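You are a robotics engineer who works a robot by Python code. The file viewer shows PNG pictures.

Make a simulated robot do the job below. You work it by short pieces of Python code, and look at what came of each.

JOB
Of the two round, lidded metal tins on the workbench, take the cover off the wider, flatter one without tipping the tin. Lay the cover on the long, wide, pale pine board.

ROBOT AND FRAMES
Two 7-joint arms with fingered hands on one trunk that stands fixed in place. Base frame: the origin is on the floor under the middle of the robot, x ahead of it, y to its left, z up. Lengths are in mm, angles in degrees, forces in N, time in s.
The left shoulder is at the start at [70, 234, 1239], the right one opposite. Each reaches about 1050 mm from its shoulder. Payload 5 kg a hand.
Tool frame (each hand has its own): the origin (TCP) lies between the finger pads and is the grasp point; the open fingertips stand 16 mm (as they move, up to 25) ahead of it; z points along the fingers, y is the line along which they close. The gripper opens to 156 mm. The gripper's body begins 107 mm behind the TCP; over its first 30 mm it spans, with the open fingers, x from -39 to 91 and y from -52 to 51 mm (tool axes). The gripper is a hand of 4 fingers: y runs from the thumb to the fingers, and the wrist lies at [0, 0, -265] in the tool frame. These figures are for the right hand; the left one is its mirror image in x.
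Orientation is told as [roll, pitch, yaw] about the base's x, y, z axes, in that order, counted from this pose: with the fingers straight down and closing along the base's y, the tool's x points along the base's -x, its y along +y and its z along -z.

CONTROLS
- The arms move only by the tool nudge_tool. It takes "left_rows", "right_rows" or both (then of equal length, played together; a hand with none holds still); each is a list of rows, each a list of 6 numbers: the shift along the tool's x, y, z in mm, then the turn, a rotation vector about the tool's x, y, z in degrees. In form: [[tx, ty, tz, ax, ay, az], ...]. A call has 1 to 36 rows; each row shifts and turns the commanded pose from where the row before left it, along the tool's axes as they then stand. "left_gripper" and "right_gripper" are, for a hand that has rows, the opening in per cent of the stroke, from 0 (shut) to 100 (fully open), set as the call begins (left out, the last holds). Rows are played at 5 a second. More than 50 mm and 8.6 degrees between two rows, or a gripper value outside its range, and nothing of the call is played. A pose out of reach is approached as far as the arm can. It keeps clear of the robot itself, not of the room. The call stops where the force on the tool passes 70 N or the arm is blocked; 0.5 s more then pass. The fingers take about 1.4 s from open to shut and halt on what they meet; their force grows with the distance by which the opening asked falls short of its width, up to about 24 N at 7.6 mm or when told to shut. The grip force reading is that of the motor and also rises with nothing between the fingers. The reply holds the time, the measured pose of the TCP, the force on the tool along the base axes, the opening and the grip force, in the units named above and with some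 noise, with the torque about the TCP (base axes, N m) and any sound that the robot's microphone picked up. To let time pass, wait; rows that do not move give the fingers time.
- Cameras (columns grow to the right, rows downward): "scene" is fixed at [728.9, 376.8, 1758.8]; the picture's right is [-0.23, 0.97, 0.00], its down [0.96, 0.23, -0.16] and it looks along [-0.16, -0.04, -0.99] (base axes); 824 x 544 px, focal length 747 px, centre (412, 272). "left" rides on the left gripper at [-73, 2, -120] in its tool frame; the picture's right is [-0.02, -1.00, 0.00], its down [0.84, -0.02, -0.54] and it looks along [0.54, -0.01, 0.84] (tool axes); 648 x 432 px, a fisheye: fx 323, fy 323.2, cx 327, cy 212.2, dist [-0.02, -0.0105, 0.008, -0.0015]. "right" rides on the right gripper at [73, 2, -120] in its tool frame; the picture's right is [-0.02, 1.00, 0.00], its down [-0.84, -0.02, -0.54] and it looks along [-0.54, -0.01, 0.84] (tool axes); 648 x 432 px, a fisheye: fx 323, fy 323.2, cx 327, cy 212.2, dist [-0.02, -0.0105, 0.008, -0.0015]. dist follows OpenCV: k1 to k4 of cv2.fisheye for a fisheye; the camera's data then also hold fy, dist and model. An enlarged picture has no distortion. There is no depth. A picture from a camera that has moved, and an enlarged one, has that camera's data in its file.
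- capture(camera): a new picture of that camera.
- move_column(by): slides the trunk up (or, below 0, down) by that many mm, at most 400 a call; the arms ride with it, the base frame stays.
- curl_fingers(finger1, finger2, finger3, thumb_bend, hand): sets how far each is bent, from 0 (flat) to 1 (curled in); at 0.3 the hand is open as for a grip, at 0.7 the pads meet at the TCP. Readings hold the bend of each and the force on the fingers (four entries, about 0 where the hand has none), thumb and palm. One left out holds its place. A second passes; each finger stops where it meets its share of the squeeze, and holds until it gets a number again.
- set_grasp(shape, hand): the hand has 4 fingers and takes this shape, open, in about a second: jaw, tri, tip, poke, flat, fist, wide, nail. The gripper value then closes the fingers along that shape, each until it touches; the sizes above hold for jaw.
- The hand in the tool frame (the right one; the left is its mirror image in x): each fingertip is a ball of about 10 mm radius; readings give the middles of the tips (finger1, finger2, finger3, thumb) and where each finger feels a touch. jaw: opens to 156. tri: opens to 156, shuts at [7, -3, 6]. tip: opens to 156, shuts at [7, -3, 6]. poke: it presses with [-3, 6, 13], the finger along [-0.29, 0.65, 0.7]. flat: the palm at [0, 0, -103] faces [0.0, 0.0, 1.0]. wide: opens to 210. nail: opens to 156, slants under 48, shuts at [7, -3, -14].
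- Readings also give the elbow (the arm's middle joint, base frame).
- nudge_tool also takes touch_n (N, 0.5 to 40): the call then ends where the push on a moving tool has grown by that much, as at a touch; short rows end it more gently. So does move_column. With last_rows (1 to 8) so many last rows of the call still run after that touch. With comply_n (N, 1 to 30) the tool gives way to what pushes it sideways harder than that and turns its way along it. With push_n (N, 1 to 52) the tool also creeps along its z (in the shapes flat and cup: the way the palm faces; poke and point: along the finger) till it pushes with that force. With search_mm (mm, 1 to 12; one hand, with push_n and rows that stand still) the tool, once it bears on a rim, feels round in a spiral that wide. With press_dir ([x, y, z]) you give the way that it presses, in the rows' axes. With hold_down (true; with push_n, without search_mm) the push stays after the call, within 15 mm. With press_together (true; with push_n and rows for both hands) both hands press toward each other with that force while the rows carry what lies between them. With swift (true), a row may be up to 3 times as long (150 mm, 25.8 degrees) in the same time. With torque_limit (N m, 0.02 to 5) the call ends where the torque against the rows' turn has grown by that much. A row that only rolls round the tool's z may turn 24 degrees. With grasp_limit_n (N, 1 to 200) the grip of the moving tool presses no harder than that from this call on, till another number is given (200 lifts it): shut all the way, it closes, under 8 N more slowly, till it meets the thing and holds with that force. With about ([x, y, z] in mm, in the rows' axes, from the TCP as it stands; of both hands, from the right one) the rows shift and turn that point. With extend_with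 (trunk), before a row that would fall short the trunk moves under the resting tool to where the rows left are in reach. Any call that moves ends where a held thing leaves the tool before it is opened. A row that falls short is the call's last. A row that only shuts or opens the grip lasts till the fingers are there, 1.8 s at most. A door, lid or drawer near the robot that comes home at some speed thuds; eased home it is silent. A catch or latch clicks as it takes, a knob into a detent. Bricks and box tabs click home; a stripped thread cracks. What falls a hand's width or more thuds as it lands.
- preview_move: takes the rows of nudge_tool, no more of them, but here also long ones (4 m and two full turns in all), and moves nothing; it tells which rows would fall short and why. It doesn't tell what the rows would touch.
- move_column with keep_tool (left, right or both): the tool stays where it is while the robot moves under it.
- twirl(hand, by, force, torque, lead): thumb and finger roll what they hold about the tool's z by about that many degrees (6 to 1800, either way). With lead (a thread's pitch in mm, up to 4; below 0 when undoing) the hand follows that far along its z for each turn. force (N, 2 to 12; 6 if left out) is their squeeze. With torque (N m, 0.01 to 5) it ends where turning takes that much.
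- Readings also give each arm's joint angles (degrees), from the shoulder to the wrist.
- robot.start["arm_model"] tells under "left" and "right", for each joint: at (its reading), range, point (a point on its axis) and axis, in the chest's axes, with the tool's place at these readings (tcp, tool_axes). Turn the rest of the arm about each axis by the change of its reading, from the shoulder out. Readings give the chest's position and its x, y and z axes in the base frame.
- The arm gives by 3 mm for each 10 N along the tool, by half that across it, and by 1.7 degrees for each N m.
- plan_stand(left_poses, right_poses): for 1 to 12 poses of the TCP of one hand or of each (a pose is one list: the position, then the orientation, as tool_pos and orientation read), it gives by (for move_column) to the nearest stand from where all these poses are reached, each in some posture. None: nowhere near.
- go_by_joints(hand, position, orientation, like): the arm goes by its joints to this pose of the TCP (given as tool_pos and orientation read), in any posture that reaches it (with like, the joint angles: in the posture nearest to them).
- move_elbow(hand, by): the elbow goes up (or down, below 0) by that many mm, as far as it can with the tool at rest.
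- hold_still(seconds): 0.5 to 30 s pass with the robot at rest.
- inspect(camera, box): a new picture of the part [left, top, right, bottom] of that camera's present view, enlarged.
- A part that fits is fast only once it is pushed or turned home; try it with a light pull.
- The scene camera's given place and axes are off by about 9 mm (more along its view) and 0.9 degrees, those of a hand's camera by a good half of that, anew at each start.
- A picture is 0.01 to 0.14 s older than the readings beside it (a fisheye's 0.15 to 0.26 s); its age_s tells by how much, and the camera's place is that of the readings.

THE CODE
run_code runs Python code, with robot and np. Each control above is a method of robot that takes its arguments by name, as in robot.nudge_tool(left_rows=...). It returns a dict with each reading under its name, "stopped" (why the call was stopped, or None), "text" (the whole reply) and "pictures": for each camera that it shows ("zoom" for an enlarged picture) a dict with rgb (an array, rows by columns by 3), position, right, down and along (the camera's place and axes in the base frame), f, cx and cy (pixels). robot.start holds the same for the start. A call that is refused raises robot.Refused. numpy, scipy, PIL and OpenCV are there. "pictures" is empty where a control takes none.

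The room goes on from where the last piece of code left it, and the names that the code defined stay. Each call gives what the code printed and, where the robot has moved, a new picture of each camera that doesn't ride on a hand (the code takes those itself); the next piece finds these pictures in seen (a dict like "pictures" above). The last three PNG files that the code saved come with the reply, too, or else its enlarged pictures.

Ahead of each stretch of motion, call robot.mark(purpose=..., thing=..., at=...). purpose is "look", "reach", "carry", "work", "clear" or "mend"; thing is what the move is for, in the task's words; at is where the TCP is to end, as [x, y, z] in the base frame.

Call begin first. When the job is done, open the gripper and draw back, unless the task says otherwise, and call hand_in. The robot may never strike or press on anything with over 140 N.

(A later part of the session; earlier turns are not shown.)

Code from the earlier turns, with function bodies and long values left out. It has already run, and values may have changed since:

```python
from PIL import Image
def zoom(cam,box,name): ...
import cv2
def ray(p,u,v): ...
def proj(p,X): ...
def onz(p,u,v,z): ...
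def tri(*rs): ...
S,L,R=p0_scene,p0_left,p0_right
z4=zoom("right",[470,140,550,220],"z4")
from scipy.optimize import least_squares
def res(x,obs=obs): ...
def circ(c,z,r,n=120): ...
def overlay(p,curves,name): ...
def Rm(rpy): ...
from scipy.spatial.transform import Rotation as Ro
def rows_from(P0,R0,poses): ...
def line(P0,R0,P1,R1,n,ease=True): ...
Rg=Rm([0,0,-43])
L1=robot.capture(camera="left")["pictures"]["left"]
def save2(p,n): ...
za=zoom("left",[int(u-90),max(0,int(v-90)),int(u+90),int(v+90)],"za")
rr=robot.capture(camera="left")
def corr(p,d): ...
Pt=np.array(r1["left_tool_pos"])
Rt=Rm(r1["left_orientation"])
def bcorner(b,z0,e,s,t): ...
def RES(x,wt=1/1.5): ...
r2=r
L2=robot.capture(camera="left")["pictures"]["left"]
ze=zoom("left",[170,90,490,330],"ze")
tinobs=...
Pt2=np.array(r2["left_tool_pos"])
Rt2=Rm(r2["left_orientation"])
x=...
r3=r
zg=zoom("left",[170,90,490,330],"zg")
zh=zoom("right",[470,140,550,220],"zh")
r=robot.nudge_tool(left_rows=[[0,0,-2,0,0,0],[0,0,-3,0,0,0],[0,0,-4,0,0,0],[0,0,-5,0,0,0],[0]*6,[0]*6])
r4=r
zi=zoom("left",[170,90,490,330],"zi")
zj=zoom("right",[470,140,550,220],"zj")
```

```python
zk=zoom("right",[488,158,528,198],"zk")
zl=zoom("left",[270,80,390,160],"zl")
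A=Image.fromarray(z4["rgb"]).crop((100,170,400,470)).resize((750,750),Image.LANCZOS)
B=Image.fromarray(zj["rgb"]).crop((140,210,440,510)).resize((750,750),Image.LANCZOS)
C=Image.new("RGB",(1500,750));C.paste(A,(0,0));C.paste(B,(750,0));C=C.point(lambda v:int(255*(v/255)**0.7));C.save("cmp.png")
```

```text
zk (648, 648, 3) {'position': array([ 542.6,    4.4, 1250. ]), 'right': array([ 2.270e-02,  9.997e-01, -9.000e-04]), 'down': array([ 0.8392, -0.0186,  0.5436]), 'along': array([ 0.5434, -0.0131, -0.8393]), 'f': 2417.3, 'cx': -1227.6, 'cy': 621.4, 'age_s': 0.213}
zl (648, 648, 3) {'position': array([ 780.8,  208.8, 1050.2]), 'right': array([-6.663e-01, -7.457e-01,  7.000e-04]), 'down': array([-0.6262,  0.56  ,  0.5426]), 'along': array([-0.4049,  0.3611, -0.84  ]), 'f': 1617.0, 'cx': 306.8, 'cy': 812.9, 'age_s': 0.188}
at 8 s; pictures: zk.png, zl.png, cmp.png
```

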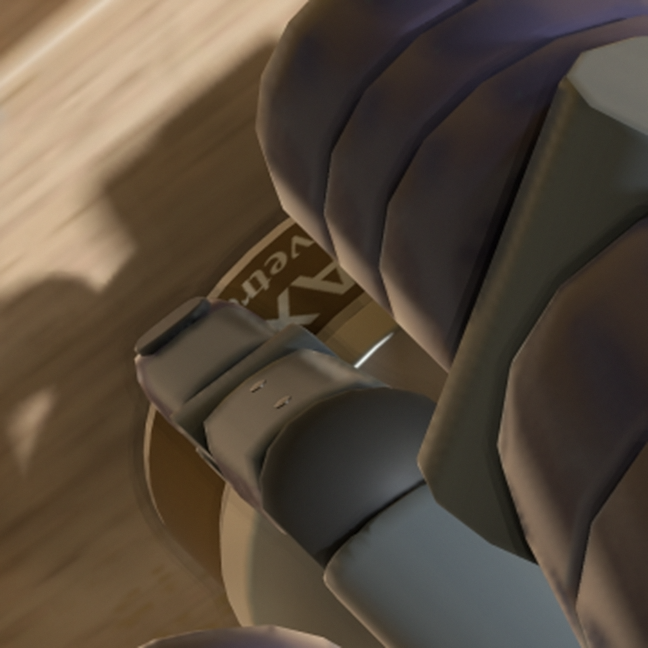

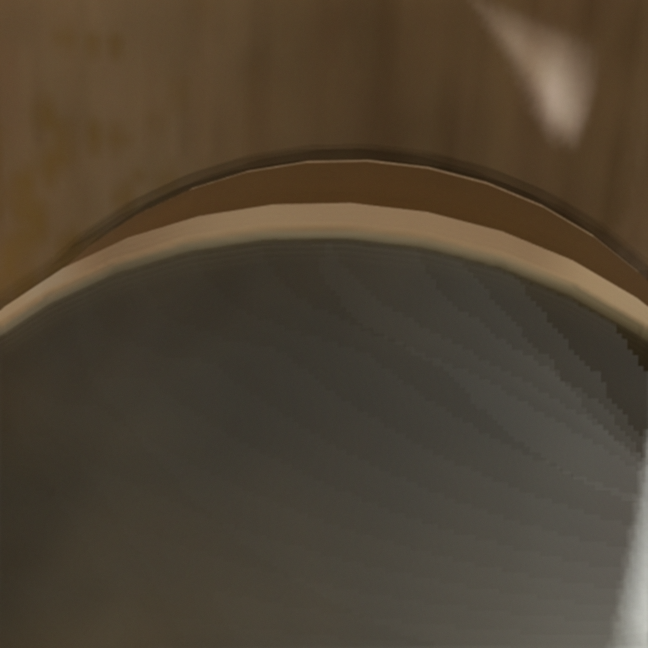

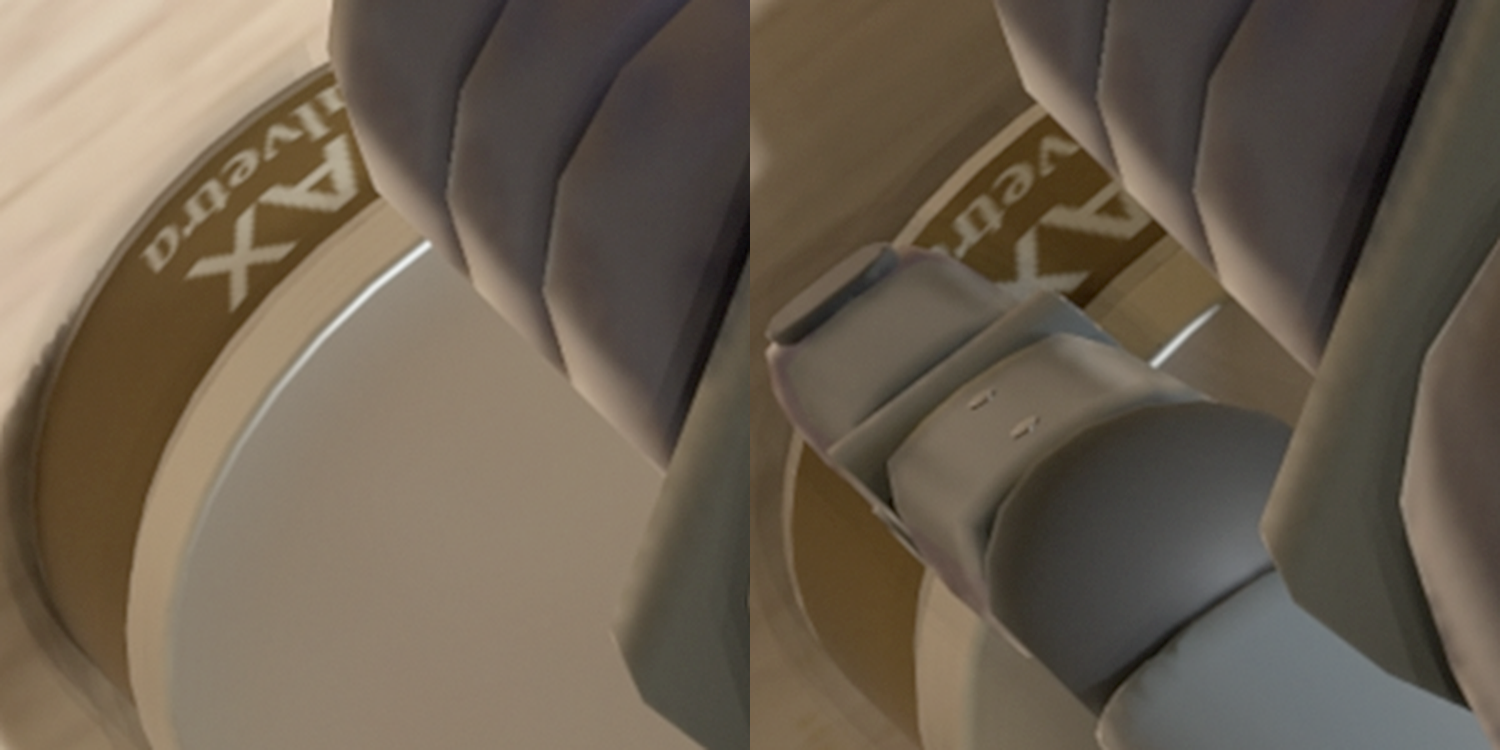

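```python
def edgepts(p,c,ab,angs,w=9):
    g=cv2.GaussianBlur(p["rgb"].astype(np.float32),(0,0),0.8);out=[]
    from scipy.ndimage import map_coordinates
    for a in np.radians(angs):
        s=np.arange(-w,w+.01,.25);d=np.array([np.cos(a),np.sin(a)]);b=np.array(c)+np.array(ab)*d
        q=b[None]+s[:,None]*d[None]
        v=np.stack([map_coordinates(g[...,k],[q[:,1],q[:,0]],order=1) for k in range(3)],1)
        gr=np.linalg.norm(np.gradient(v,axis=0),axis=1);out.append(q[gr.argmax()])
    return np.array(out)
angs=list(range(45,140,8))+list(range(235,306,8))+[-5,0,5,175,180,185]
def fitlid(p,pts,Rl,rd,tilt=True):
    PP=np.array(rd["left_tool_pos"]);RR=Rm(rd["left_orientation"])
    # camera in nominal tool frame
    B=np.array([[-0.02,-1.0,0.0],[0.84,-0.02,-0.54],[0.54,-0.01,0.84]])
    q=dict(p);q["position"]=np.array([-73,2,-120.]);
    q["right"],q["down"],q["along"]=[Rt2.T@ze[k] for k in("right","down","along")]
    q=corr(q,x[:6])
    def f(y):
        n=np.array([y[3],y[4],1.]) if tilt else np.array([0,0,1.]);o=[]
        for u,v in pts:
            a,d=ray(q,u,v);X=a+d*((y[:3]-a)@n)/(d@n);o.append(np.linalg.norm(X-y[:3])-Rl)
        return np.r_[o,y[3:]*0.1]
    g=least_squares(f,[0,0,0,0,0.],loss="soft_l1",f_scale=.2);return g.x[:3].round(1),np.degrees(g.x[3:]).round(1),np.median(np.abs(g.fun)).round(2)
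E={}
for n,p,c,ab,rd in (("ze",ze,(313.5,259.5),(164.5,146.5),r2),("zg",zg,(321,269),(169,149),r3),("zi",zi,(327.5,281.5),(176.5,150.5),r4)):
    pts=edgepts(p,c,ab,angs,5);E[n]=pts
    print(n,fitlid(p,pts,42.0,rd),fitlid(p,pts,42.0,rd,False))
    im=p["rgb"].copy()
    for u,v in pts: cv2.circle(im,(int(round(u)),int(round(v))),1,(255,0,0),-1)
    Image.fromarray(im).save("e_"+n+".png")
```

```text
ze (array([-1.1,  2. ,  6.4]), array([-0.1,  0.4]), np.float64(0.1)) (array([-1.1,  2.1,  6.5]), array([0., 0.]), np.float64(0.13))
zg (array([-1.2,  0.1,  0.9]), array([0.2, 0.8]), np.float64(0.07)) (array([-1.2,  0.3,  0.9]), array([0., 0.]), np.float64(0.11))
zi (array([-0.7, -0.5, -5.4]), array([-2.1, -4.4]), np.float64(0.06)) (array([-0.2, -1.7, -3.9]), array([0., 0.]), np.float64(0.63))
at 8 s; pictures: e_ze.png, e_zg.png, e_zi.png
```

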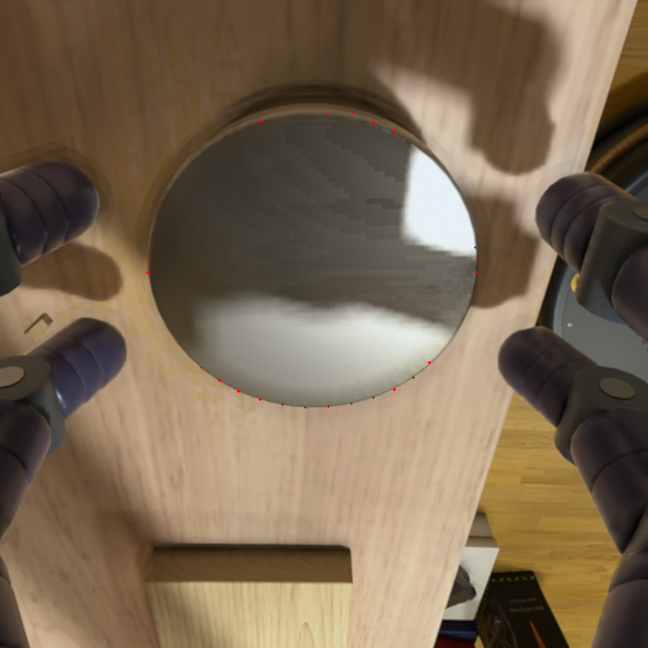

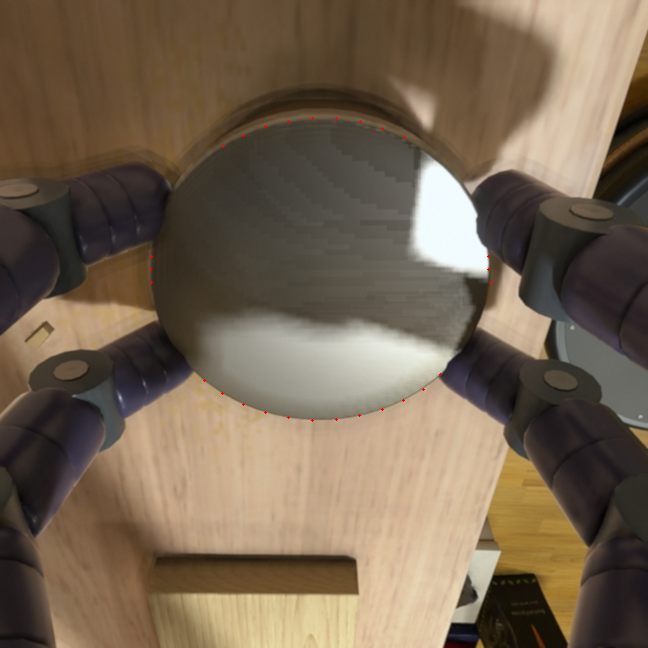

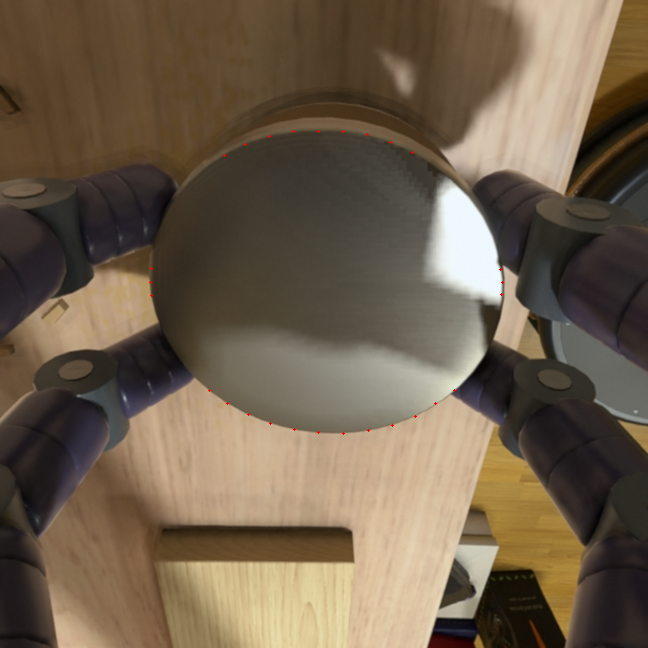

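```python
def crop(p,b,s=5): return Image.fromarray(p["rgb"]).crop(b).resize(((b[2]-b[0])*s,(b[3]-b[1])*s),Image.BICUBIC).point(lambda v:int(255*(v/255)**0.65))
C=Image.new("RGB",(1650,650))
C.paste(crop(z4,(160,185,270,315)),(0,0));C.paste(crop(zh,(160,185,270,315)),(550,0));C.paste(crop(zj,(210,235,320,365)),(1100,0));C.save("cmp.png")
q=corr(z4,x[6:12])
a=np.radians(-128);X=np.array([728,257,886.])+39.5*np.array([np.cos(a),np.sin(a),0])
print(proj(q,X),proj(q,X+[0,0,10])-proj(q,X),proj(q,X+[0,0,20])-proj(q,X))
g=lambda p:cv2.cvtColor(p["rgb"],cv2.COLOR_RGB2GRAY).astype(np.float32)[0:150,0:230]
print(cv2.phaseCorrelate(g(z4),g(zh)),cv2.phaseCorrelate(g(z4),g(zj)))
```

```text
[198.54062546 240.13922108] [22.25197989 18.04112719] [45.53000091 36.91413264]
((0.5262748165255289, 0.6301003512936205), 0.5854273035261366) ((0.6116631755411532, 0.7150657274728616), 0.5043707802030776)
at 8 s; pictures: cmp.png
```

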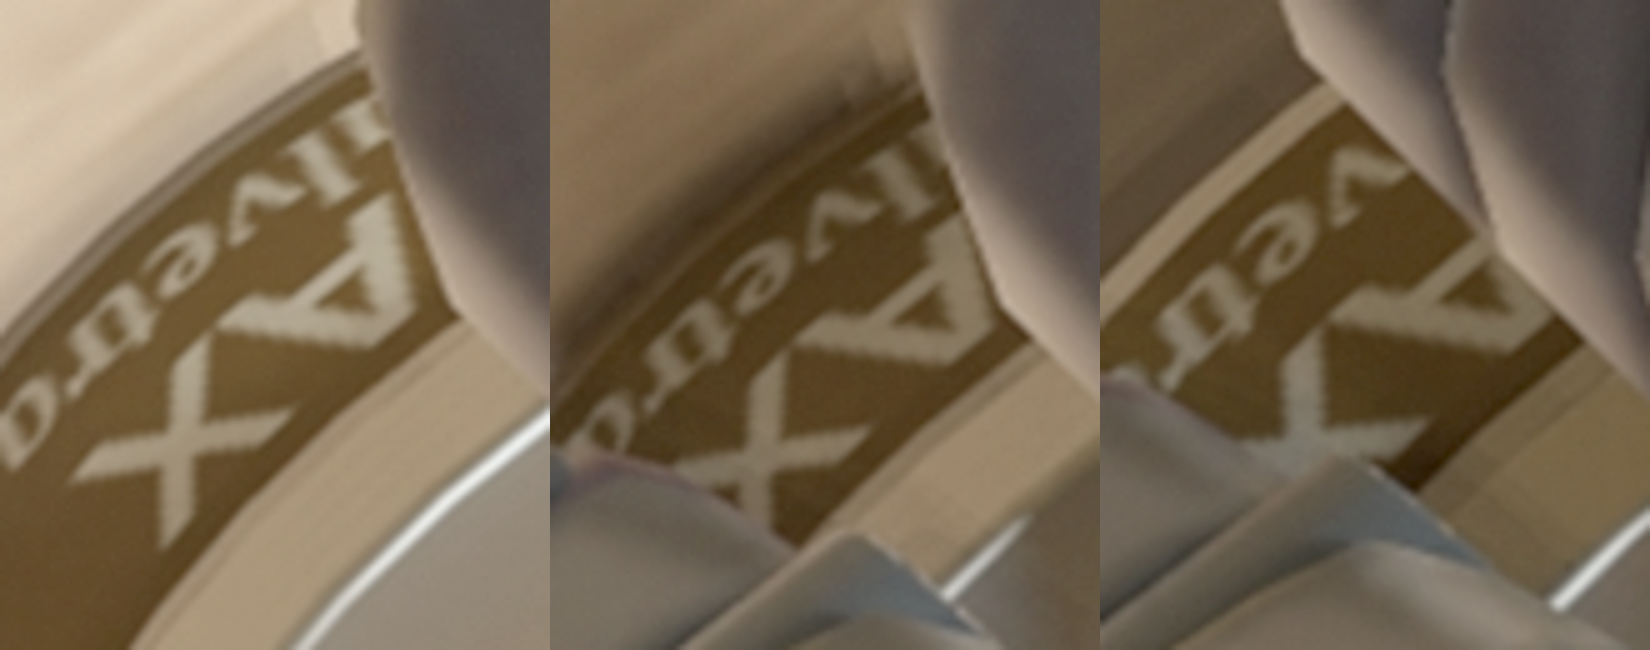

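```python
robot.mark(purpose="mend",thing="wider, flatter tin",at=[728,257,910])
Pc=np.array([728.2,256.8,928.6]);Rc=Rg.copy()   # commanded pose (approx.)
Rl_=Rg@Ro.from_rotvec([-4.4,2.1,0],degrees=True).as_matrix()
ps=line(Pc,Rc,Pc+[0,0,-12],Rl_,3,ease=False)+[(Pc+[0,0,-12-1.5*i],Rl_) for i in range(1,7)]
r=robot.nudge_tool(left_rows=rows_from(Pc,Rc,ps),touch_n=2)
print(r["text"]); r5=r
zj2=zoom("right",[470,140,550,220],"zj2")
zi2=zoom("left",[170,90,490,330],"zi2")
```

```text
time_s: 10.6
left_tool_pos: [727.5, 257.3, 908.3]
left_orientation: [4.6, 1.9, -43.1]
left_wrist_force: [-0.6, -0.7, -1.2]
left_moment: [0.0, 0.01, 0.02]
left_grip_width: 67.0
left_grasp_force: 10.2
left_shape: jaw
left_bend: [0.54, 0.54, 0.54, 0.51]
left_finger forces: [8.3, 7.7, 7.8, 0.0, 7.4, 0.0]
left_fingertips: [[-22.5, 42.1, 6.4], [22.8, 39.8, 5.6], [21.8, -42.1, 5.1], [-22.6, -44.4, 6.7]]
left_touch: [[-19.2, 35.9, 3.8], [18.3, 33.7, 4.8], [18.7, -36.3, 5.0], [-19.4, -39.6, -2.2]]
left_joint angles: [84.2, 41.9, -88.9, 66.6, -97.9, 86.2, -108.0]
left_elbow: [353.1, 444.0, 1212.4]
right_tool_pos: [617.2, 1.6, 1127.8]
right_orientation: [0.0, 0.1, 0.0]
right_wrist_force: [0.3, 0.0, -0.2]
right_moment: [0.02, -0.04, 0.02]
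right_grip_width: 156.2
right_grasp_force: 0.1
right_shape: jaw
right_bend: [0.3, 0.3, 0.3, 0.3]
right_finger forces: [0.1, 0.1, 0.0, 0.0, 0.0, 0.0]
right_fingertips: [[22.1, 87.3, 6.0], [-21.8, 87.6, 6.3], [-21.9, -86.9, 6.2], [21.3, -86.9, 5.8]]
right_joint angles: [83.6, 21.4, -62.9, 96.5, 86.4, -115.2, -17.2]
right_elbow: [407.5, -335.4, 1216.5]
left joints allow a turn about the tool's z of: [60.0, -280.0]
trunk travel left (down, up): [-625.0, 315.0]
chest position: [-0.0, 0.4, 1239.6]
chest axes: [[1.0, 0.0, -0.0005], [0.0, 1.0, -0.0001], [0.0005, 0.0001, 1.0]]
zj2 (648, 648, 3) {'position': array([ 542.7,    4.5, 1250. ]), 'right': array([ 0.0227,  0.9997, -0.001 ]), 'down': array([ 0.8392, -0.0186,  0.5436]), 'along': array([ 0.5434, -0.0132, -0.8393]), 'f': 1690.5, 'cx': -806.0, 'cy': 534.2, 'age_s': 0.211}
zi2 (648, 648, 3) {'position': array([ 778.3,  198.3, 1025.7]), 'right': array([-0.6653, -0.7421, -0.0811]), 'down': array([-0.6418,  0.5131,  0.5699]), 'along': array([-0.3814,  0.4312, -0.8177]), 'f': 560.2, 'cx': 316.5, 'cy': 328.8, 'age_s': 0.186}
at 11 s; pictures: scene, zj2.png, zi2.png
```

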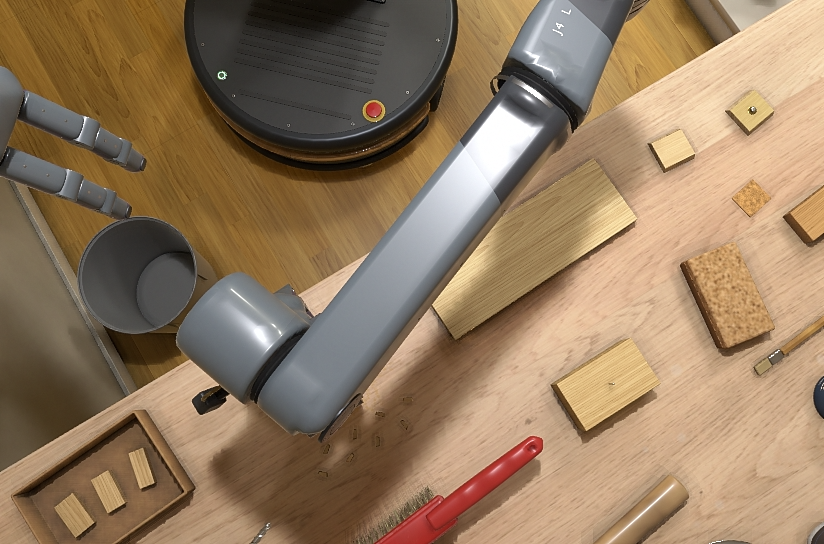

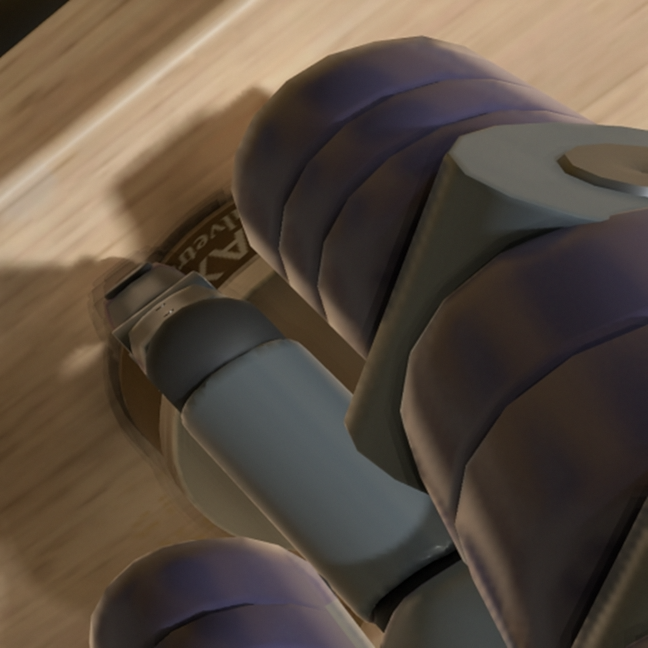

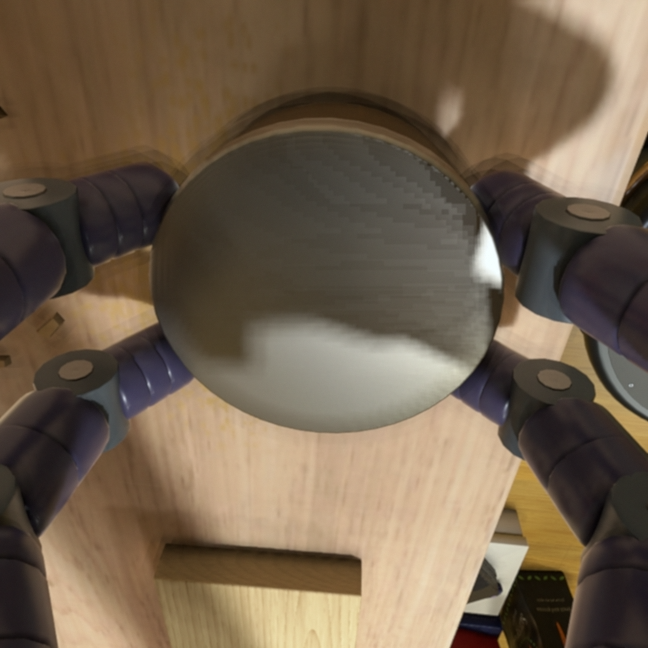

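```python
C=Image.new("RGB",(1650,650))
C.paste(crop(z4,(160,185,270,315)),(0,0));C.paste(crop(zh,(160,185,270,315)),(550,0));C.paste(crop(zj2,(160,185,270,315)),(1100,0));C.save("cmp.png")
C=Image.new("RGB",(1500,800))
for i,p in enumerate((z4,zh,zj2)): C.paste(crop(p,(100,340,225,540),4),(500*i,0))
C.save("cmp2.png")
pts=edgepts(zi2,(327.5,281.5),(176.5,150.5),angs,5);print(fitlid(zi2,pts,42.0,r5))
print(cv2.phaseCorrelate(g(z4),g(zj2)))
```

```text
(array([-0.6, -0.6, -5.2]), array([-1.9, -4.3]), np.float64(0.11))
((0.5484136656153424, 0.5841396721297798), 0.6003937079111735)
at 11 s; pictures: cmp.png, cmp2.png
```

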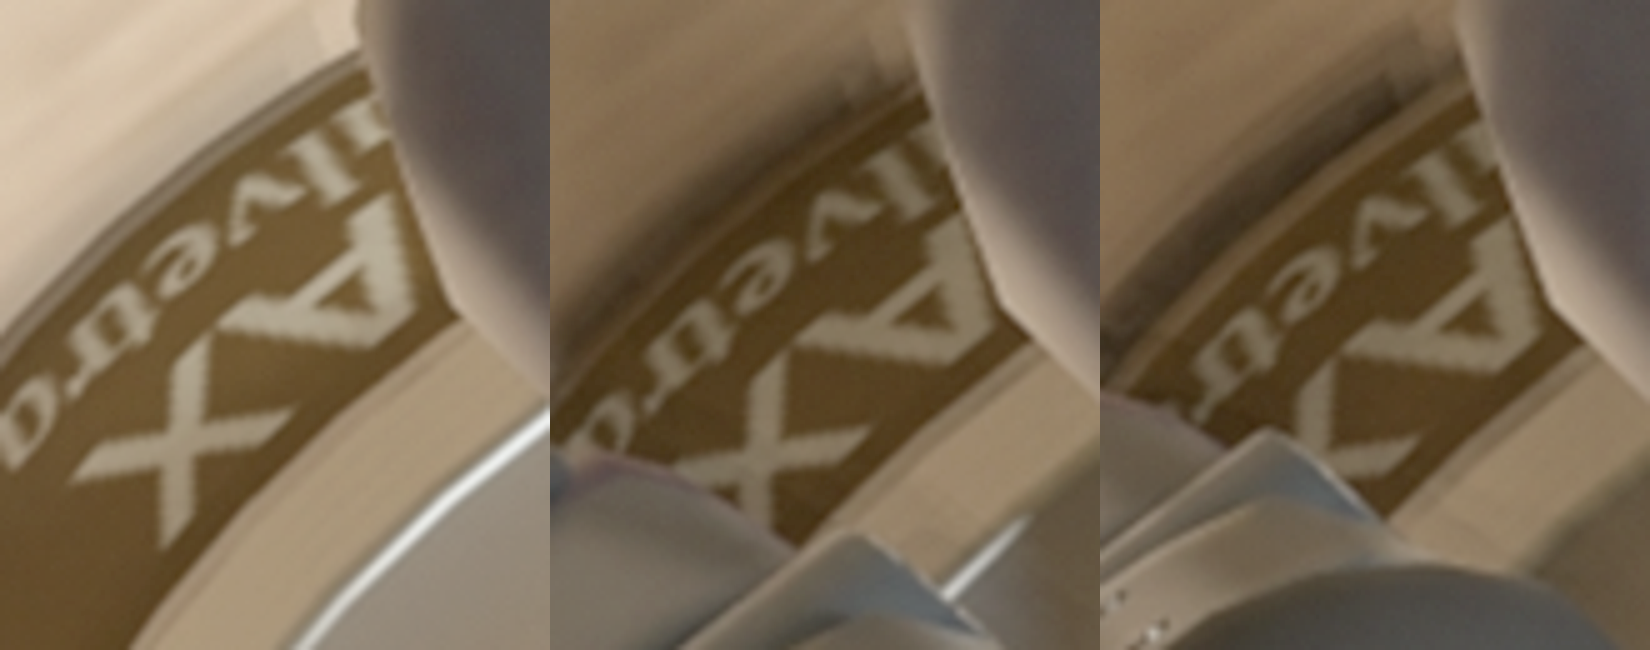

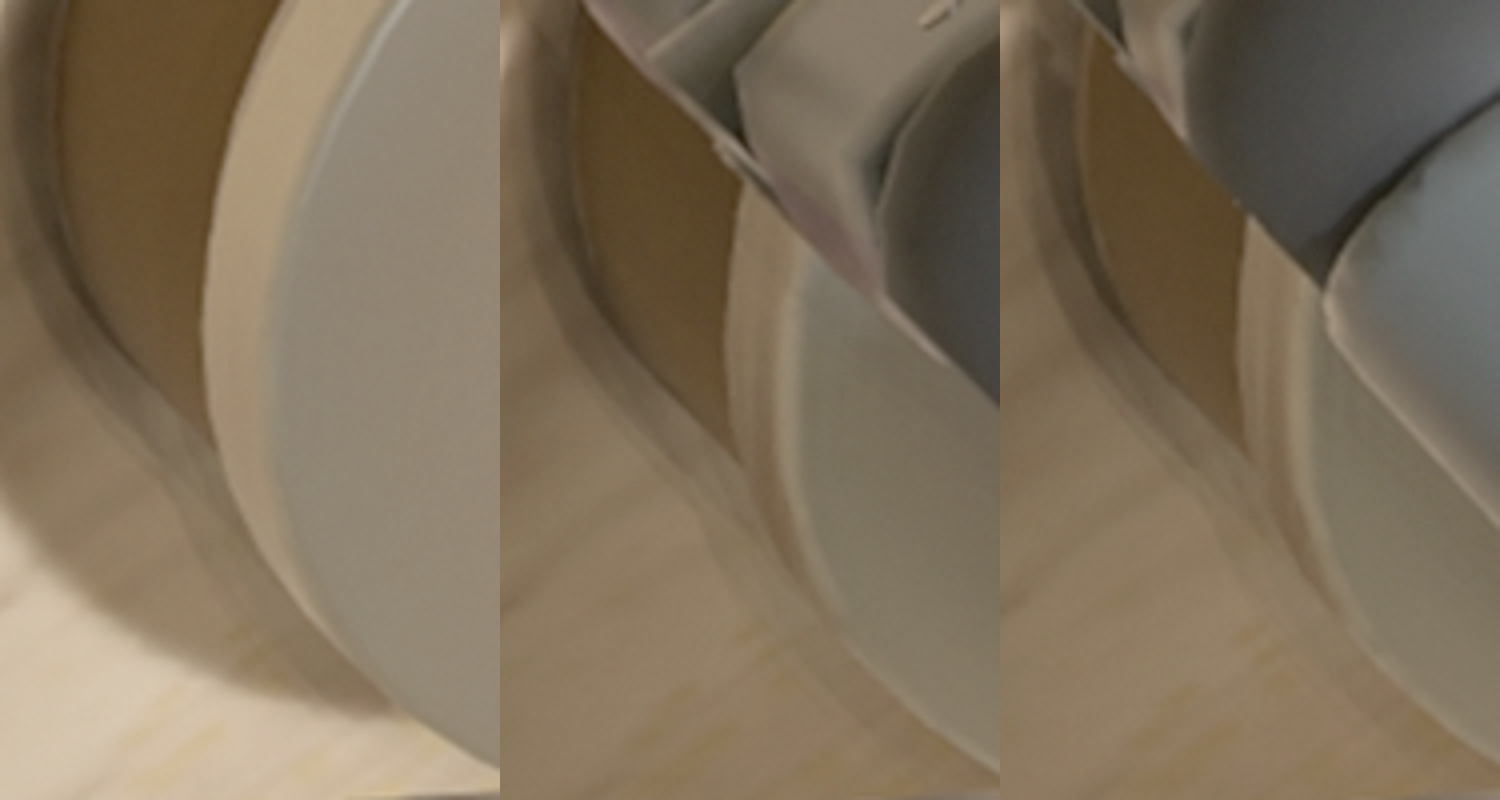

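```python
def toolcam(p):
    q=dict(p);q["position"]=np.array([-73,2,-120.])
    q["right"],q["down"],q["along"]=[Rt2.T@ze[k] for k in("right","down","along")]
    return corr(q,x[:6])
def onx(p,u,v,xx):
    o,d=ray(toolcam(p),u,v);return (o+d*(xx-o[0])/d[0]).round(0)
for name,p,pts in (("open",L,{"j2":(165,397),"j3":(228,300),"j2far":(275,520),"j3far":(290,478),"thj3":(1075,318),"thj3far":(1012,490)}),
   ("103",L2,{"j2":(165,397),"j3":(278,296),"j3far":(320,475),"thj3":(1000,310),"thj3far":(968,486)})):
    for k,(u,v) in pts.items():
        print(name,k,onx(p,u/2,v/2,11 if "far" in k else -33))
print("grip j3",onx(zg,20,190,-33),onx(zg,70,370,11),onx(zg,590,212,-33),onx(zg,560,380,11))
for k,(u,v) in {"prox outer mid":(95,640),"prox inner mid":(305,640),"prox outer top":(112,450),"prox inner top":(262,470),"base outer":(112,760),"base inner":(350,790),"j2 outer":(112,415),
  "th outer":(1198,640),"th inner":(1000,640),"th top out":(1180,450),"th top in":(1060,490),"th base out":(1200,750),"th base in":(955,800)}.items():
    print(k,onx(L2,u/2,v/2,-22))
L3=robot.capture(camera="left")["pictures"]["left"];save2(L3,"l3")
R3=robot.capture(camera="right")["pictures"]["right"];save2(R3,"r3")
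# bench edge
e1=onz(corr(L1,x[:6]),876/2,0,879.5);e2=onz(corr(L1,x[:6]),765/2,600/2,879.5);print(e1,e2)
n=np.array([(e2-e1)[1],-(e2-e1)[0]]);n/=np.linalg.norm(n);print(n,(np.array([728,257])-e1[:2])@n)
```

```text
open j2 [-33.  69. -61.]
open j3 [-33.  82. -25.]
open j2far [ 11.  79. -37.]
open j3far [ 11.  82. -22.]
open thj3 [-33. -79. -25.]
open thj3far [ 11. -80. -21.]
103 j2 [-33.  69. -61.]
103 j3 [-33.  70. -25.]
103 j3far [ 11.  74. -21.]
103 thj3 [-33. -60. -25.]
103 thj3far [ 11. -69. -19.]
grip j3 [-33.  58. -19.] [ 11.  58. -17.] [-33. -49. -24.] [ 11. -57. -17.]
prox outer mid [-22.  63. -96.]
prox inner mid [-22.  35. -89.]
prox outer top [-22.  90. -60.]
prox inner top [-22.  54. -62.]
base outer [ -22.   51. -108.]
base inner [ -22.   25. -104.]
j2 outer [-22. 100. -49.]
th outer [-22. -62. -92.]
th inner [-22. -34. -87.]
th top out [-22. -91. -53.]
th top in [-22. -55. -63.]
th base out [ -22.  -53. -106.]
th base in [ -22.  -24. -104.]
[743.63400618 130.48593065 879.5       ] [527.40206447 351.36812941 879.5       ]
[0.71458893 0.69954461] 77.33034763193871
at 11 s; pictures: l3.png, r3.png
```

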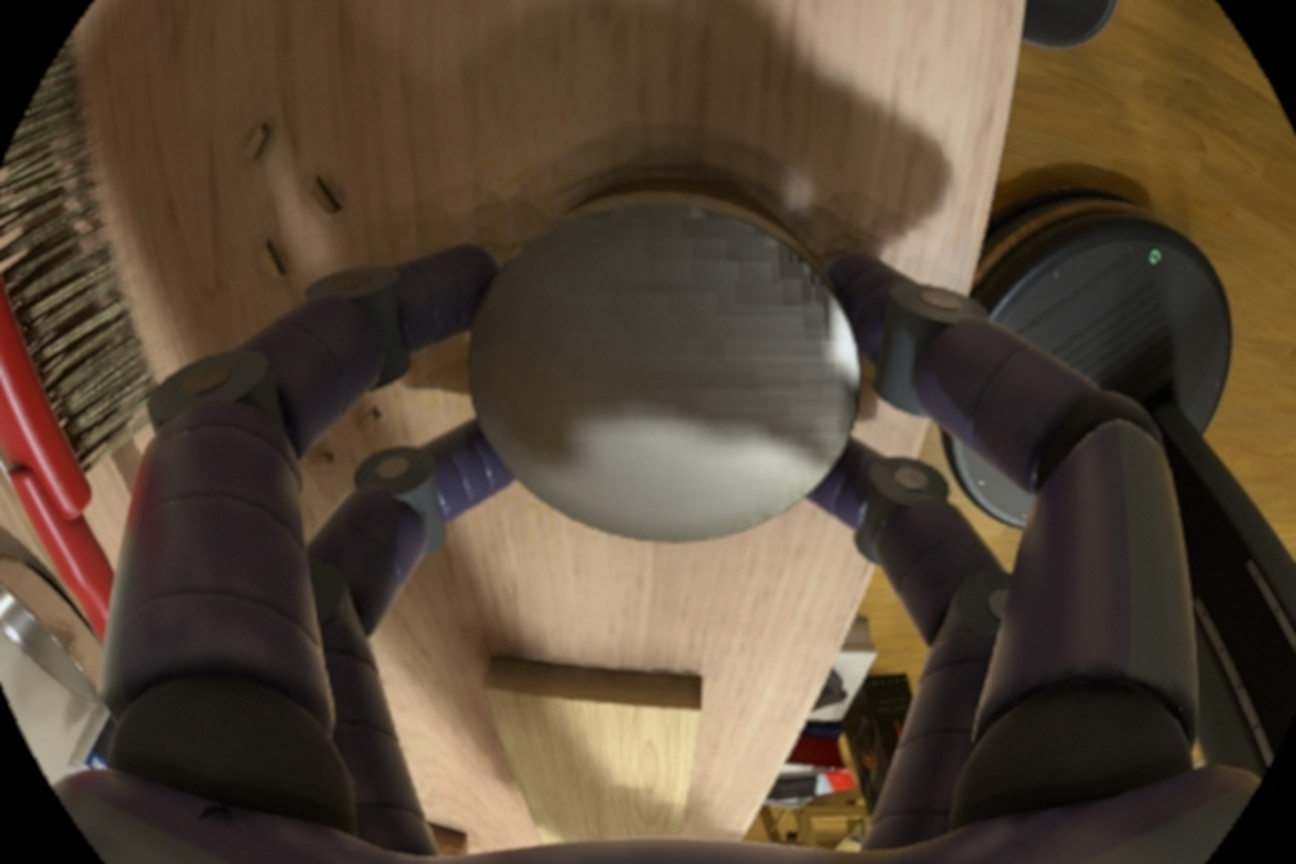

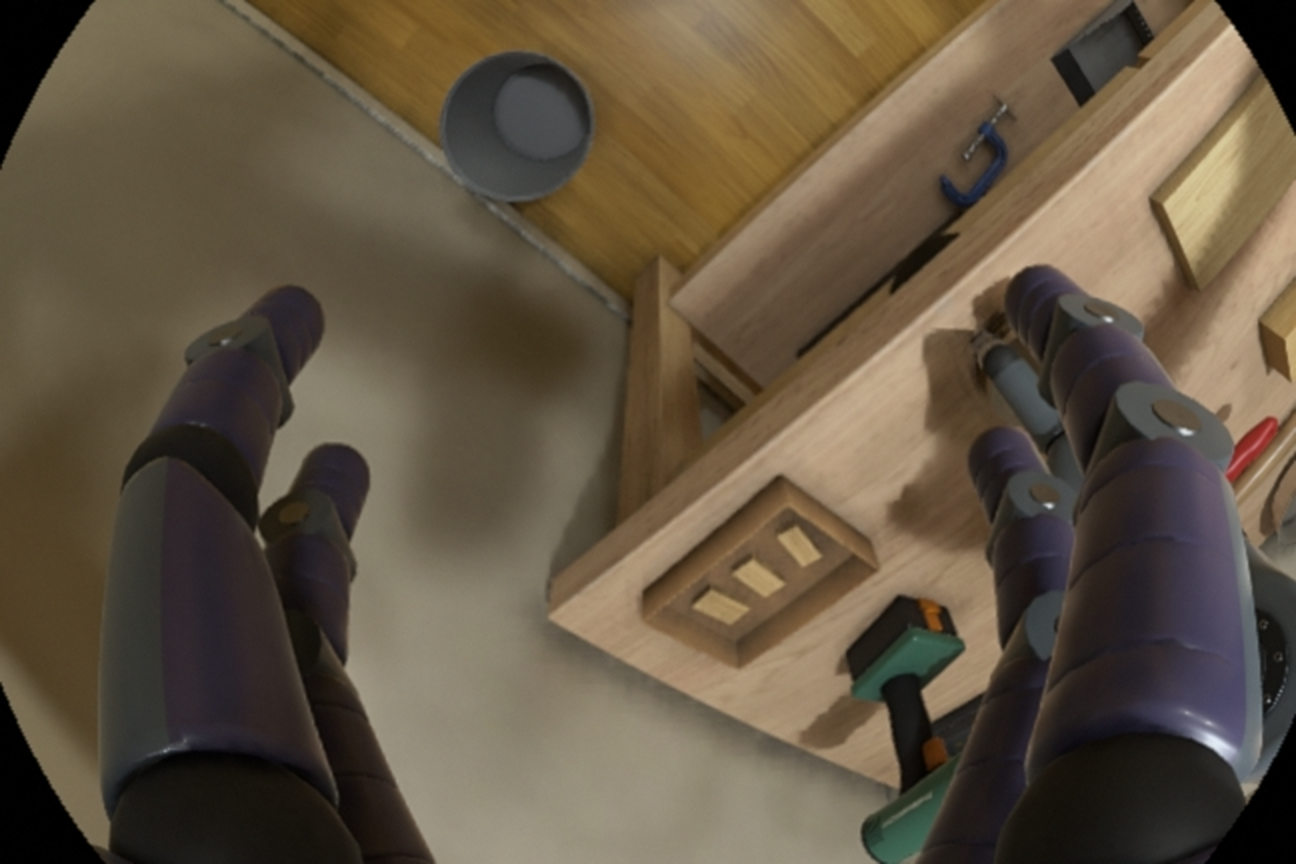

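```python
def hand_caps(P,Rr,side,ytips):
    # ytips: tip |y| for finger1,finger2,finger3,thumb
    sx=1 if side=="right" else -1;caps=[]
    for (fx,sy),yt in zip(((22,1),(-22,1),(-22,-1),(22,-1)),ytips):
        t=(88-yt)/45
        pts=[(38,-106),(73-6*t,-57+3*t),(82-24*t,-23+5*t),(yt,6)]
        for (a,b),rad in zip(zip(pts[:-1],pts[1:]),(14,13,11)):
            for s in np.linspace(0,1,6):
                y,z=np.array(a)*(1-s)+np.array(b)*s;caps.append((sx*fx,sy*y,z,rad))
    for xx in (-28,0,28):
        for yy in (-36,-12,12,36):
            for zz in (-117,-150): caps.append((xx,yy,zz,15))
    for zz in (-190,-230,-265): caps.append((0,0,zz,55))
    caps+=[(sx*75,0,-122,22),(sx*55,0,-135,15)]
    c=np.array(caps,float);return (Rr@c[:,:3].T).T+P,c[:,3]
def gap(A,B): return (np.linalg.norm(A[0][:,None]-B[0][None],axis=2)-A[1][:,None]-B[1][None]).min()
Z0=879.5;nE=np.array([0.7146,0.6995]);E0=np.array([743.6,130.5])
def benchgap(A):
    s=np.maximum(-(A[0][:,:2]-E0)@nE,0);h=np.maximum(A[0][:,2]-Z0,0);return (np.hypot(s,h)-A[1]).min()
T=np.array([728.2,257.5])
Rh=Rm([0,-80,47]);print(Rh.round(2))
hd=np.array([np.cos(np.radians(47)),np.sin(np.radians(47)),0])
Ph=np.r_[T,893]-2*hd-Rh@np.array([22,0,6.]);print(Ph)
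Pr0=np.array(r5["right_tool_pos"]);Rr0=Rm(r5["right_orientation"])
Ppre=Ph-75*hd+[0,0,10]
def bez(P0,P1,P2,R0,R1,n,rfrac=0.85):
    rv=Ro.from_matrix(R0.T@R1).as_rotvec();out=[]
    for i in range(1,n+1):
        s=i/n;e=0.5*s+0.5*(3*s*s-2*s**3);q=min(1,s/rfrac);q=0.6*q+0.4*(3*q*q-2*q**3)
        out.append(((1-e)**2*P0+2*e*(1-e)*P1+e*e*P2,R0@Ro.from_rotvec(rv*q).as_matrix()))
    return out
pr=bez(Pr0,Ppre-120*hd+[0,0,25],Ppre,Rr0,Rh,16)
fin=line(Ppre,Rh,Ph,Rh,5)
LH=hand_caps(np.r_[T,915.3],Rg,"left",[57]*4)
for P,Rr in pr+fin:
    A=hand_caps(P,Rr,"right",[88]*4);print(P.round(0),round(gap(A,LH),1),round(benchgap(A),1))
A=hand_caps(Ph,Rh,"right",[47,88,88,47])
print([round(gap(A,hand_caps(np.r_[T,915.3+dz],Rg,"left",[44]*4)),1) for dz in (0,10,20,40,60,80)],benchgap(A))
rows=rows_from(Pr0,Rr0,pr+fin);print(np.linalg.norm(np.array(rows)[:,3:],axis=1).max())
print(robot.preview_move(right_rows=rows)["text"])
```

```text
[[-0.12 -0.73  0.67]
 [-0.13  0.68  0.72]
 [-0.98  0.   -0.17]]
[725.41159064 254.50979705 915.70765963]
[ 616.   10. 1115.] 118.6 242.9
[ 614.   20. 1099.] 112.0 231.0
[ 612.   32. 1081.] 106.3 217.3
[ 612.   45. 1062.] 102.3 202.4
[ 612.   60. 1043.] 98.5 186.1
[ 613.   75. 1024.] 85.8 166.1
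[ 615.   91. 1005.] 73.9 145.8
[619. 106. 989.] 63.9 125.8
[624. 122. 974.] 56.3 106.2
[630. 136. 961.] 51.4 87.3
[638. 150. 951.] 48.5 69.5
[645. 163. 942.] 47.1 49.9
[653. 175. 936.] 46.7 32.9
[661. 185. 931.] 45.0 21.3
[668. 193. 928.] 42.8 14.8
[674. 200. 926.] 41.1 12.5
[682. 208. 924.] 37.2 11.0
[693. 220. 922.] 32.7 8.7
[706. 234. 919.] 24.6 6.3
[718. 246. 917.] 15.0 4.0
[725. 255. 916.] 8.1 2.5
[np.float64(10.1), np.float64(11.4), np.float64(13.0), np.float64(18.4), np.float64(27.2), np.float64(37.2)] 2.5
7.999001235743977
every row is in reach
right fingertips at the last pose, as now bent (base frame): [[663.0, 316.0, 895.0], [668.0, 321.0, 938.0], [795.0, 203.0, 939.0], [790.0, 197.0, 895.0]]
at 11 s; pictures: scene
```

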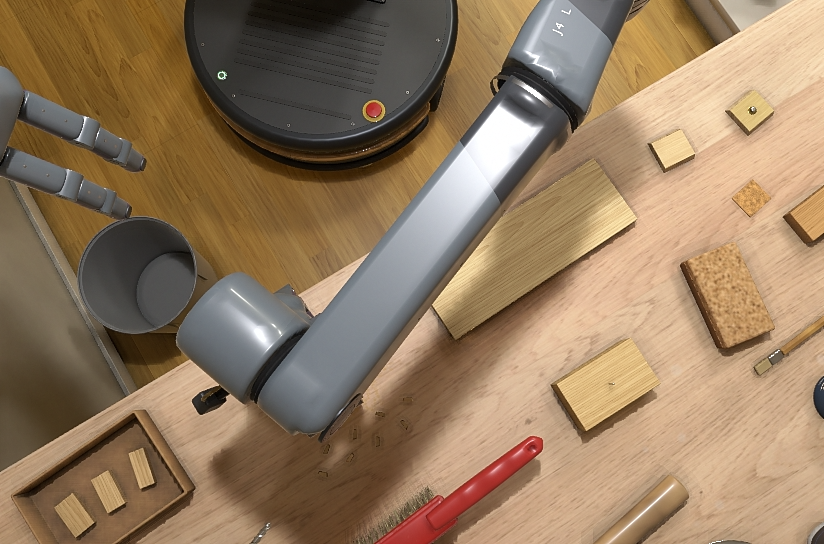

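```python
Pc=np.array([728.2,256.8,907.6]);Rc=Rl_
r=robot.nudge_tool(left_rows=rows_from(Pc,Rc,[(Pc+[0,0,-0.8],Rc),(Pc+[0,0,-0.8],Rc),(Pc+[0,0,-0.8],Rc)]));Pc=Pc+[0,0,-0.8]
print(r["left_tool_pos"],r["left_mean force"])
r=robot.nudge_tool(left_rows=[[0]*6]*2,left_gripper=62)
print(r["left_tool_pos"],r["left_grip_width"],r["left_finger forces"],r["left_mean force"],r["stopped"])
if r["left_grip_width"]>85:
    robot.mark(purpose="reach",thing="wider, flatter tin (to hold it with the right hand)",at=[float(v) for v in Ppre.round(0)])
    Pg=np.array([728.2,257.2,915.5])
    lp=line(Pc,Rc,Pg,Rg,5);lp+= [lp[-1]]*(len(pr)-5)
    r=robot.nudge_tool(left_rows=rows_from(Pc,Rc,lp),right_rows=rows_from(Pr0,Rr0,pr))
    print(r["text"]);r6=r
    R4=robot.capture(camera="right")["pictures"]["right"];save2(R4,"r4")
    u,v=proj(R4,[728,257,897]);print(u,v)
    zm=zoom("right",[int(u-90),max(0,int(v-70)),int(u+90),int(v+70)],"zm")
    zn=zoom("left",[170,90,490,330],"zn")
```

```text
[727.9, 256.4, 909.2] [0.07, 0.21, -1.33]
[726.8, 257.4, 909.0] 95.9 [0.0, 0.0, 0.0, 0.0, 0.1, 0.1] [0.01, -0.18, -0.61] None
time_s: 16.3
left_tool_pos: [727.7, 257.4, 916.7]
left_orientation: [0.1, -0.1, -43.2]
left_wrist_force: [0.2, -0.2, 0.6]
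left_moment: [-0.01, 0.0, 0.0]
left_grip_width: 95.9
left_grasp_force: 0.0
left_shape: jaw
left_bend: [0.45, 0.45, 0.45, 0.45]
left_finger forces: [0.0, 0.0, 0.0, 0.0, 0.0, 0.1]
left_fingertips: [[-21.3, 58.0, 6.3], [22.4, 56.9, 5.9], [22.4, -58.9, 5.9], [-23.0, -58.3, 5.8]]
left_joint angles: [83.6, 42.7, -87.8, 64.6, -93.3, 86.0, -111.2]
left_elbow: [346.9, 447.6, 1214.5]
right_tool_pos: [676.5, 199.4, 927.9]
right_orientation: [-1.1, -80.0, 48.3]
right_wrist_force: [0.0, -0.7, 0.4]
right_moment: [0.0, -0.01, 0.01]
right_grip_width: 156.2
right_grasp_force: 0.0
right_shape: jaw
right_bend: [0.3, 0.3, 0.3, 0.3]
right_finger forces: [0.0, 0.0, 0.0, 0.0, 0.1, 0.0]
right_fingertips: [[22.1, 87.3, 6.0], [-21.8, 87.6, 6.3], [-21.9, -86.9, 6.2], [21.3, -86.9, 5.8]]
right_joint angles: [37.8, 25.7, -74.5, 92.7, -37.1, -16.5, -7.0]
right_elbow: [279.9, -356.2, 986.1]
left joints allow a turn about the tool's z of: [60.0, -280.0]
right joints allow a turn about the tool's z of: [180.0, -240.0]
trunk travel left (down, up): [-630.0, 310.0]
chest position: [-0.4, 0.0, 1241.5]
chest axes: [[1.0, -0.0001, -0.0003], [0.0001, 1.0, -0.0003], [0.0003, 0.0003, 1.0]]
327.61403761589975 115.98974273268854
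zm (648, 648, 3) {'position': array([584.8, 104.1, 875.2]), 'right': array([-0.7299,  0.6832,  0.0209]), 'down': array([-0.2532, -0.2988,  0.9201]), 'along': array([0.6349, 0.6663, 0.3911]), 'f': 1015.7, 'cx': 323.8, 'cy': 667.5, 'age_s': 0.206}
zn (648, 648, 3) {'position': array([ 781.8,  209. , 1036.8]), 'right': array([-0.6662, -0.7457,  0.0012]), 'down': array([-0.6256,  0.5599,  0.5432]), 'along': array([-0.4058,  0.3612, -0.8395]), 'f': 560.2, 'cx': 316.5, 'cy': 328.8, 'age_s': 0.214}
at 16 s; pictures: scene, r4.png, zm.png, zn.png
```

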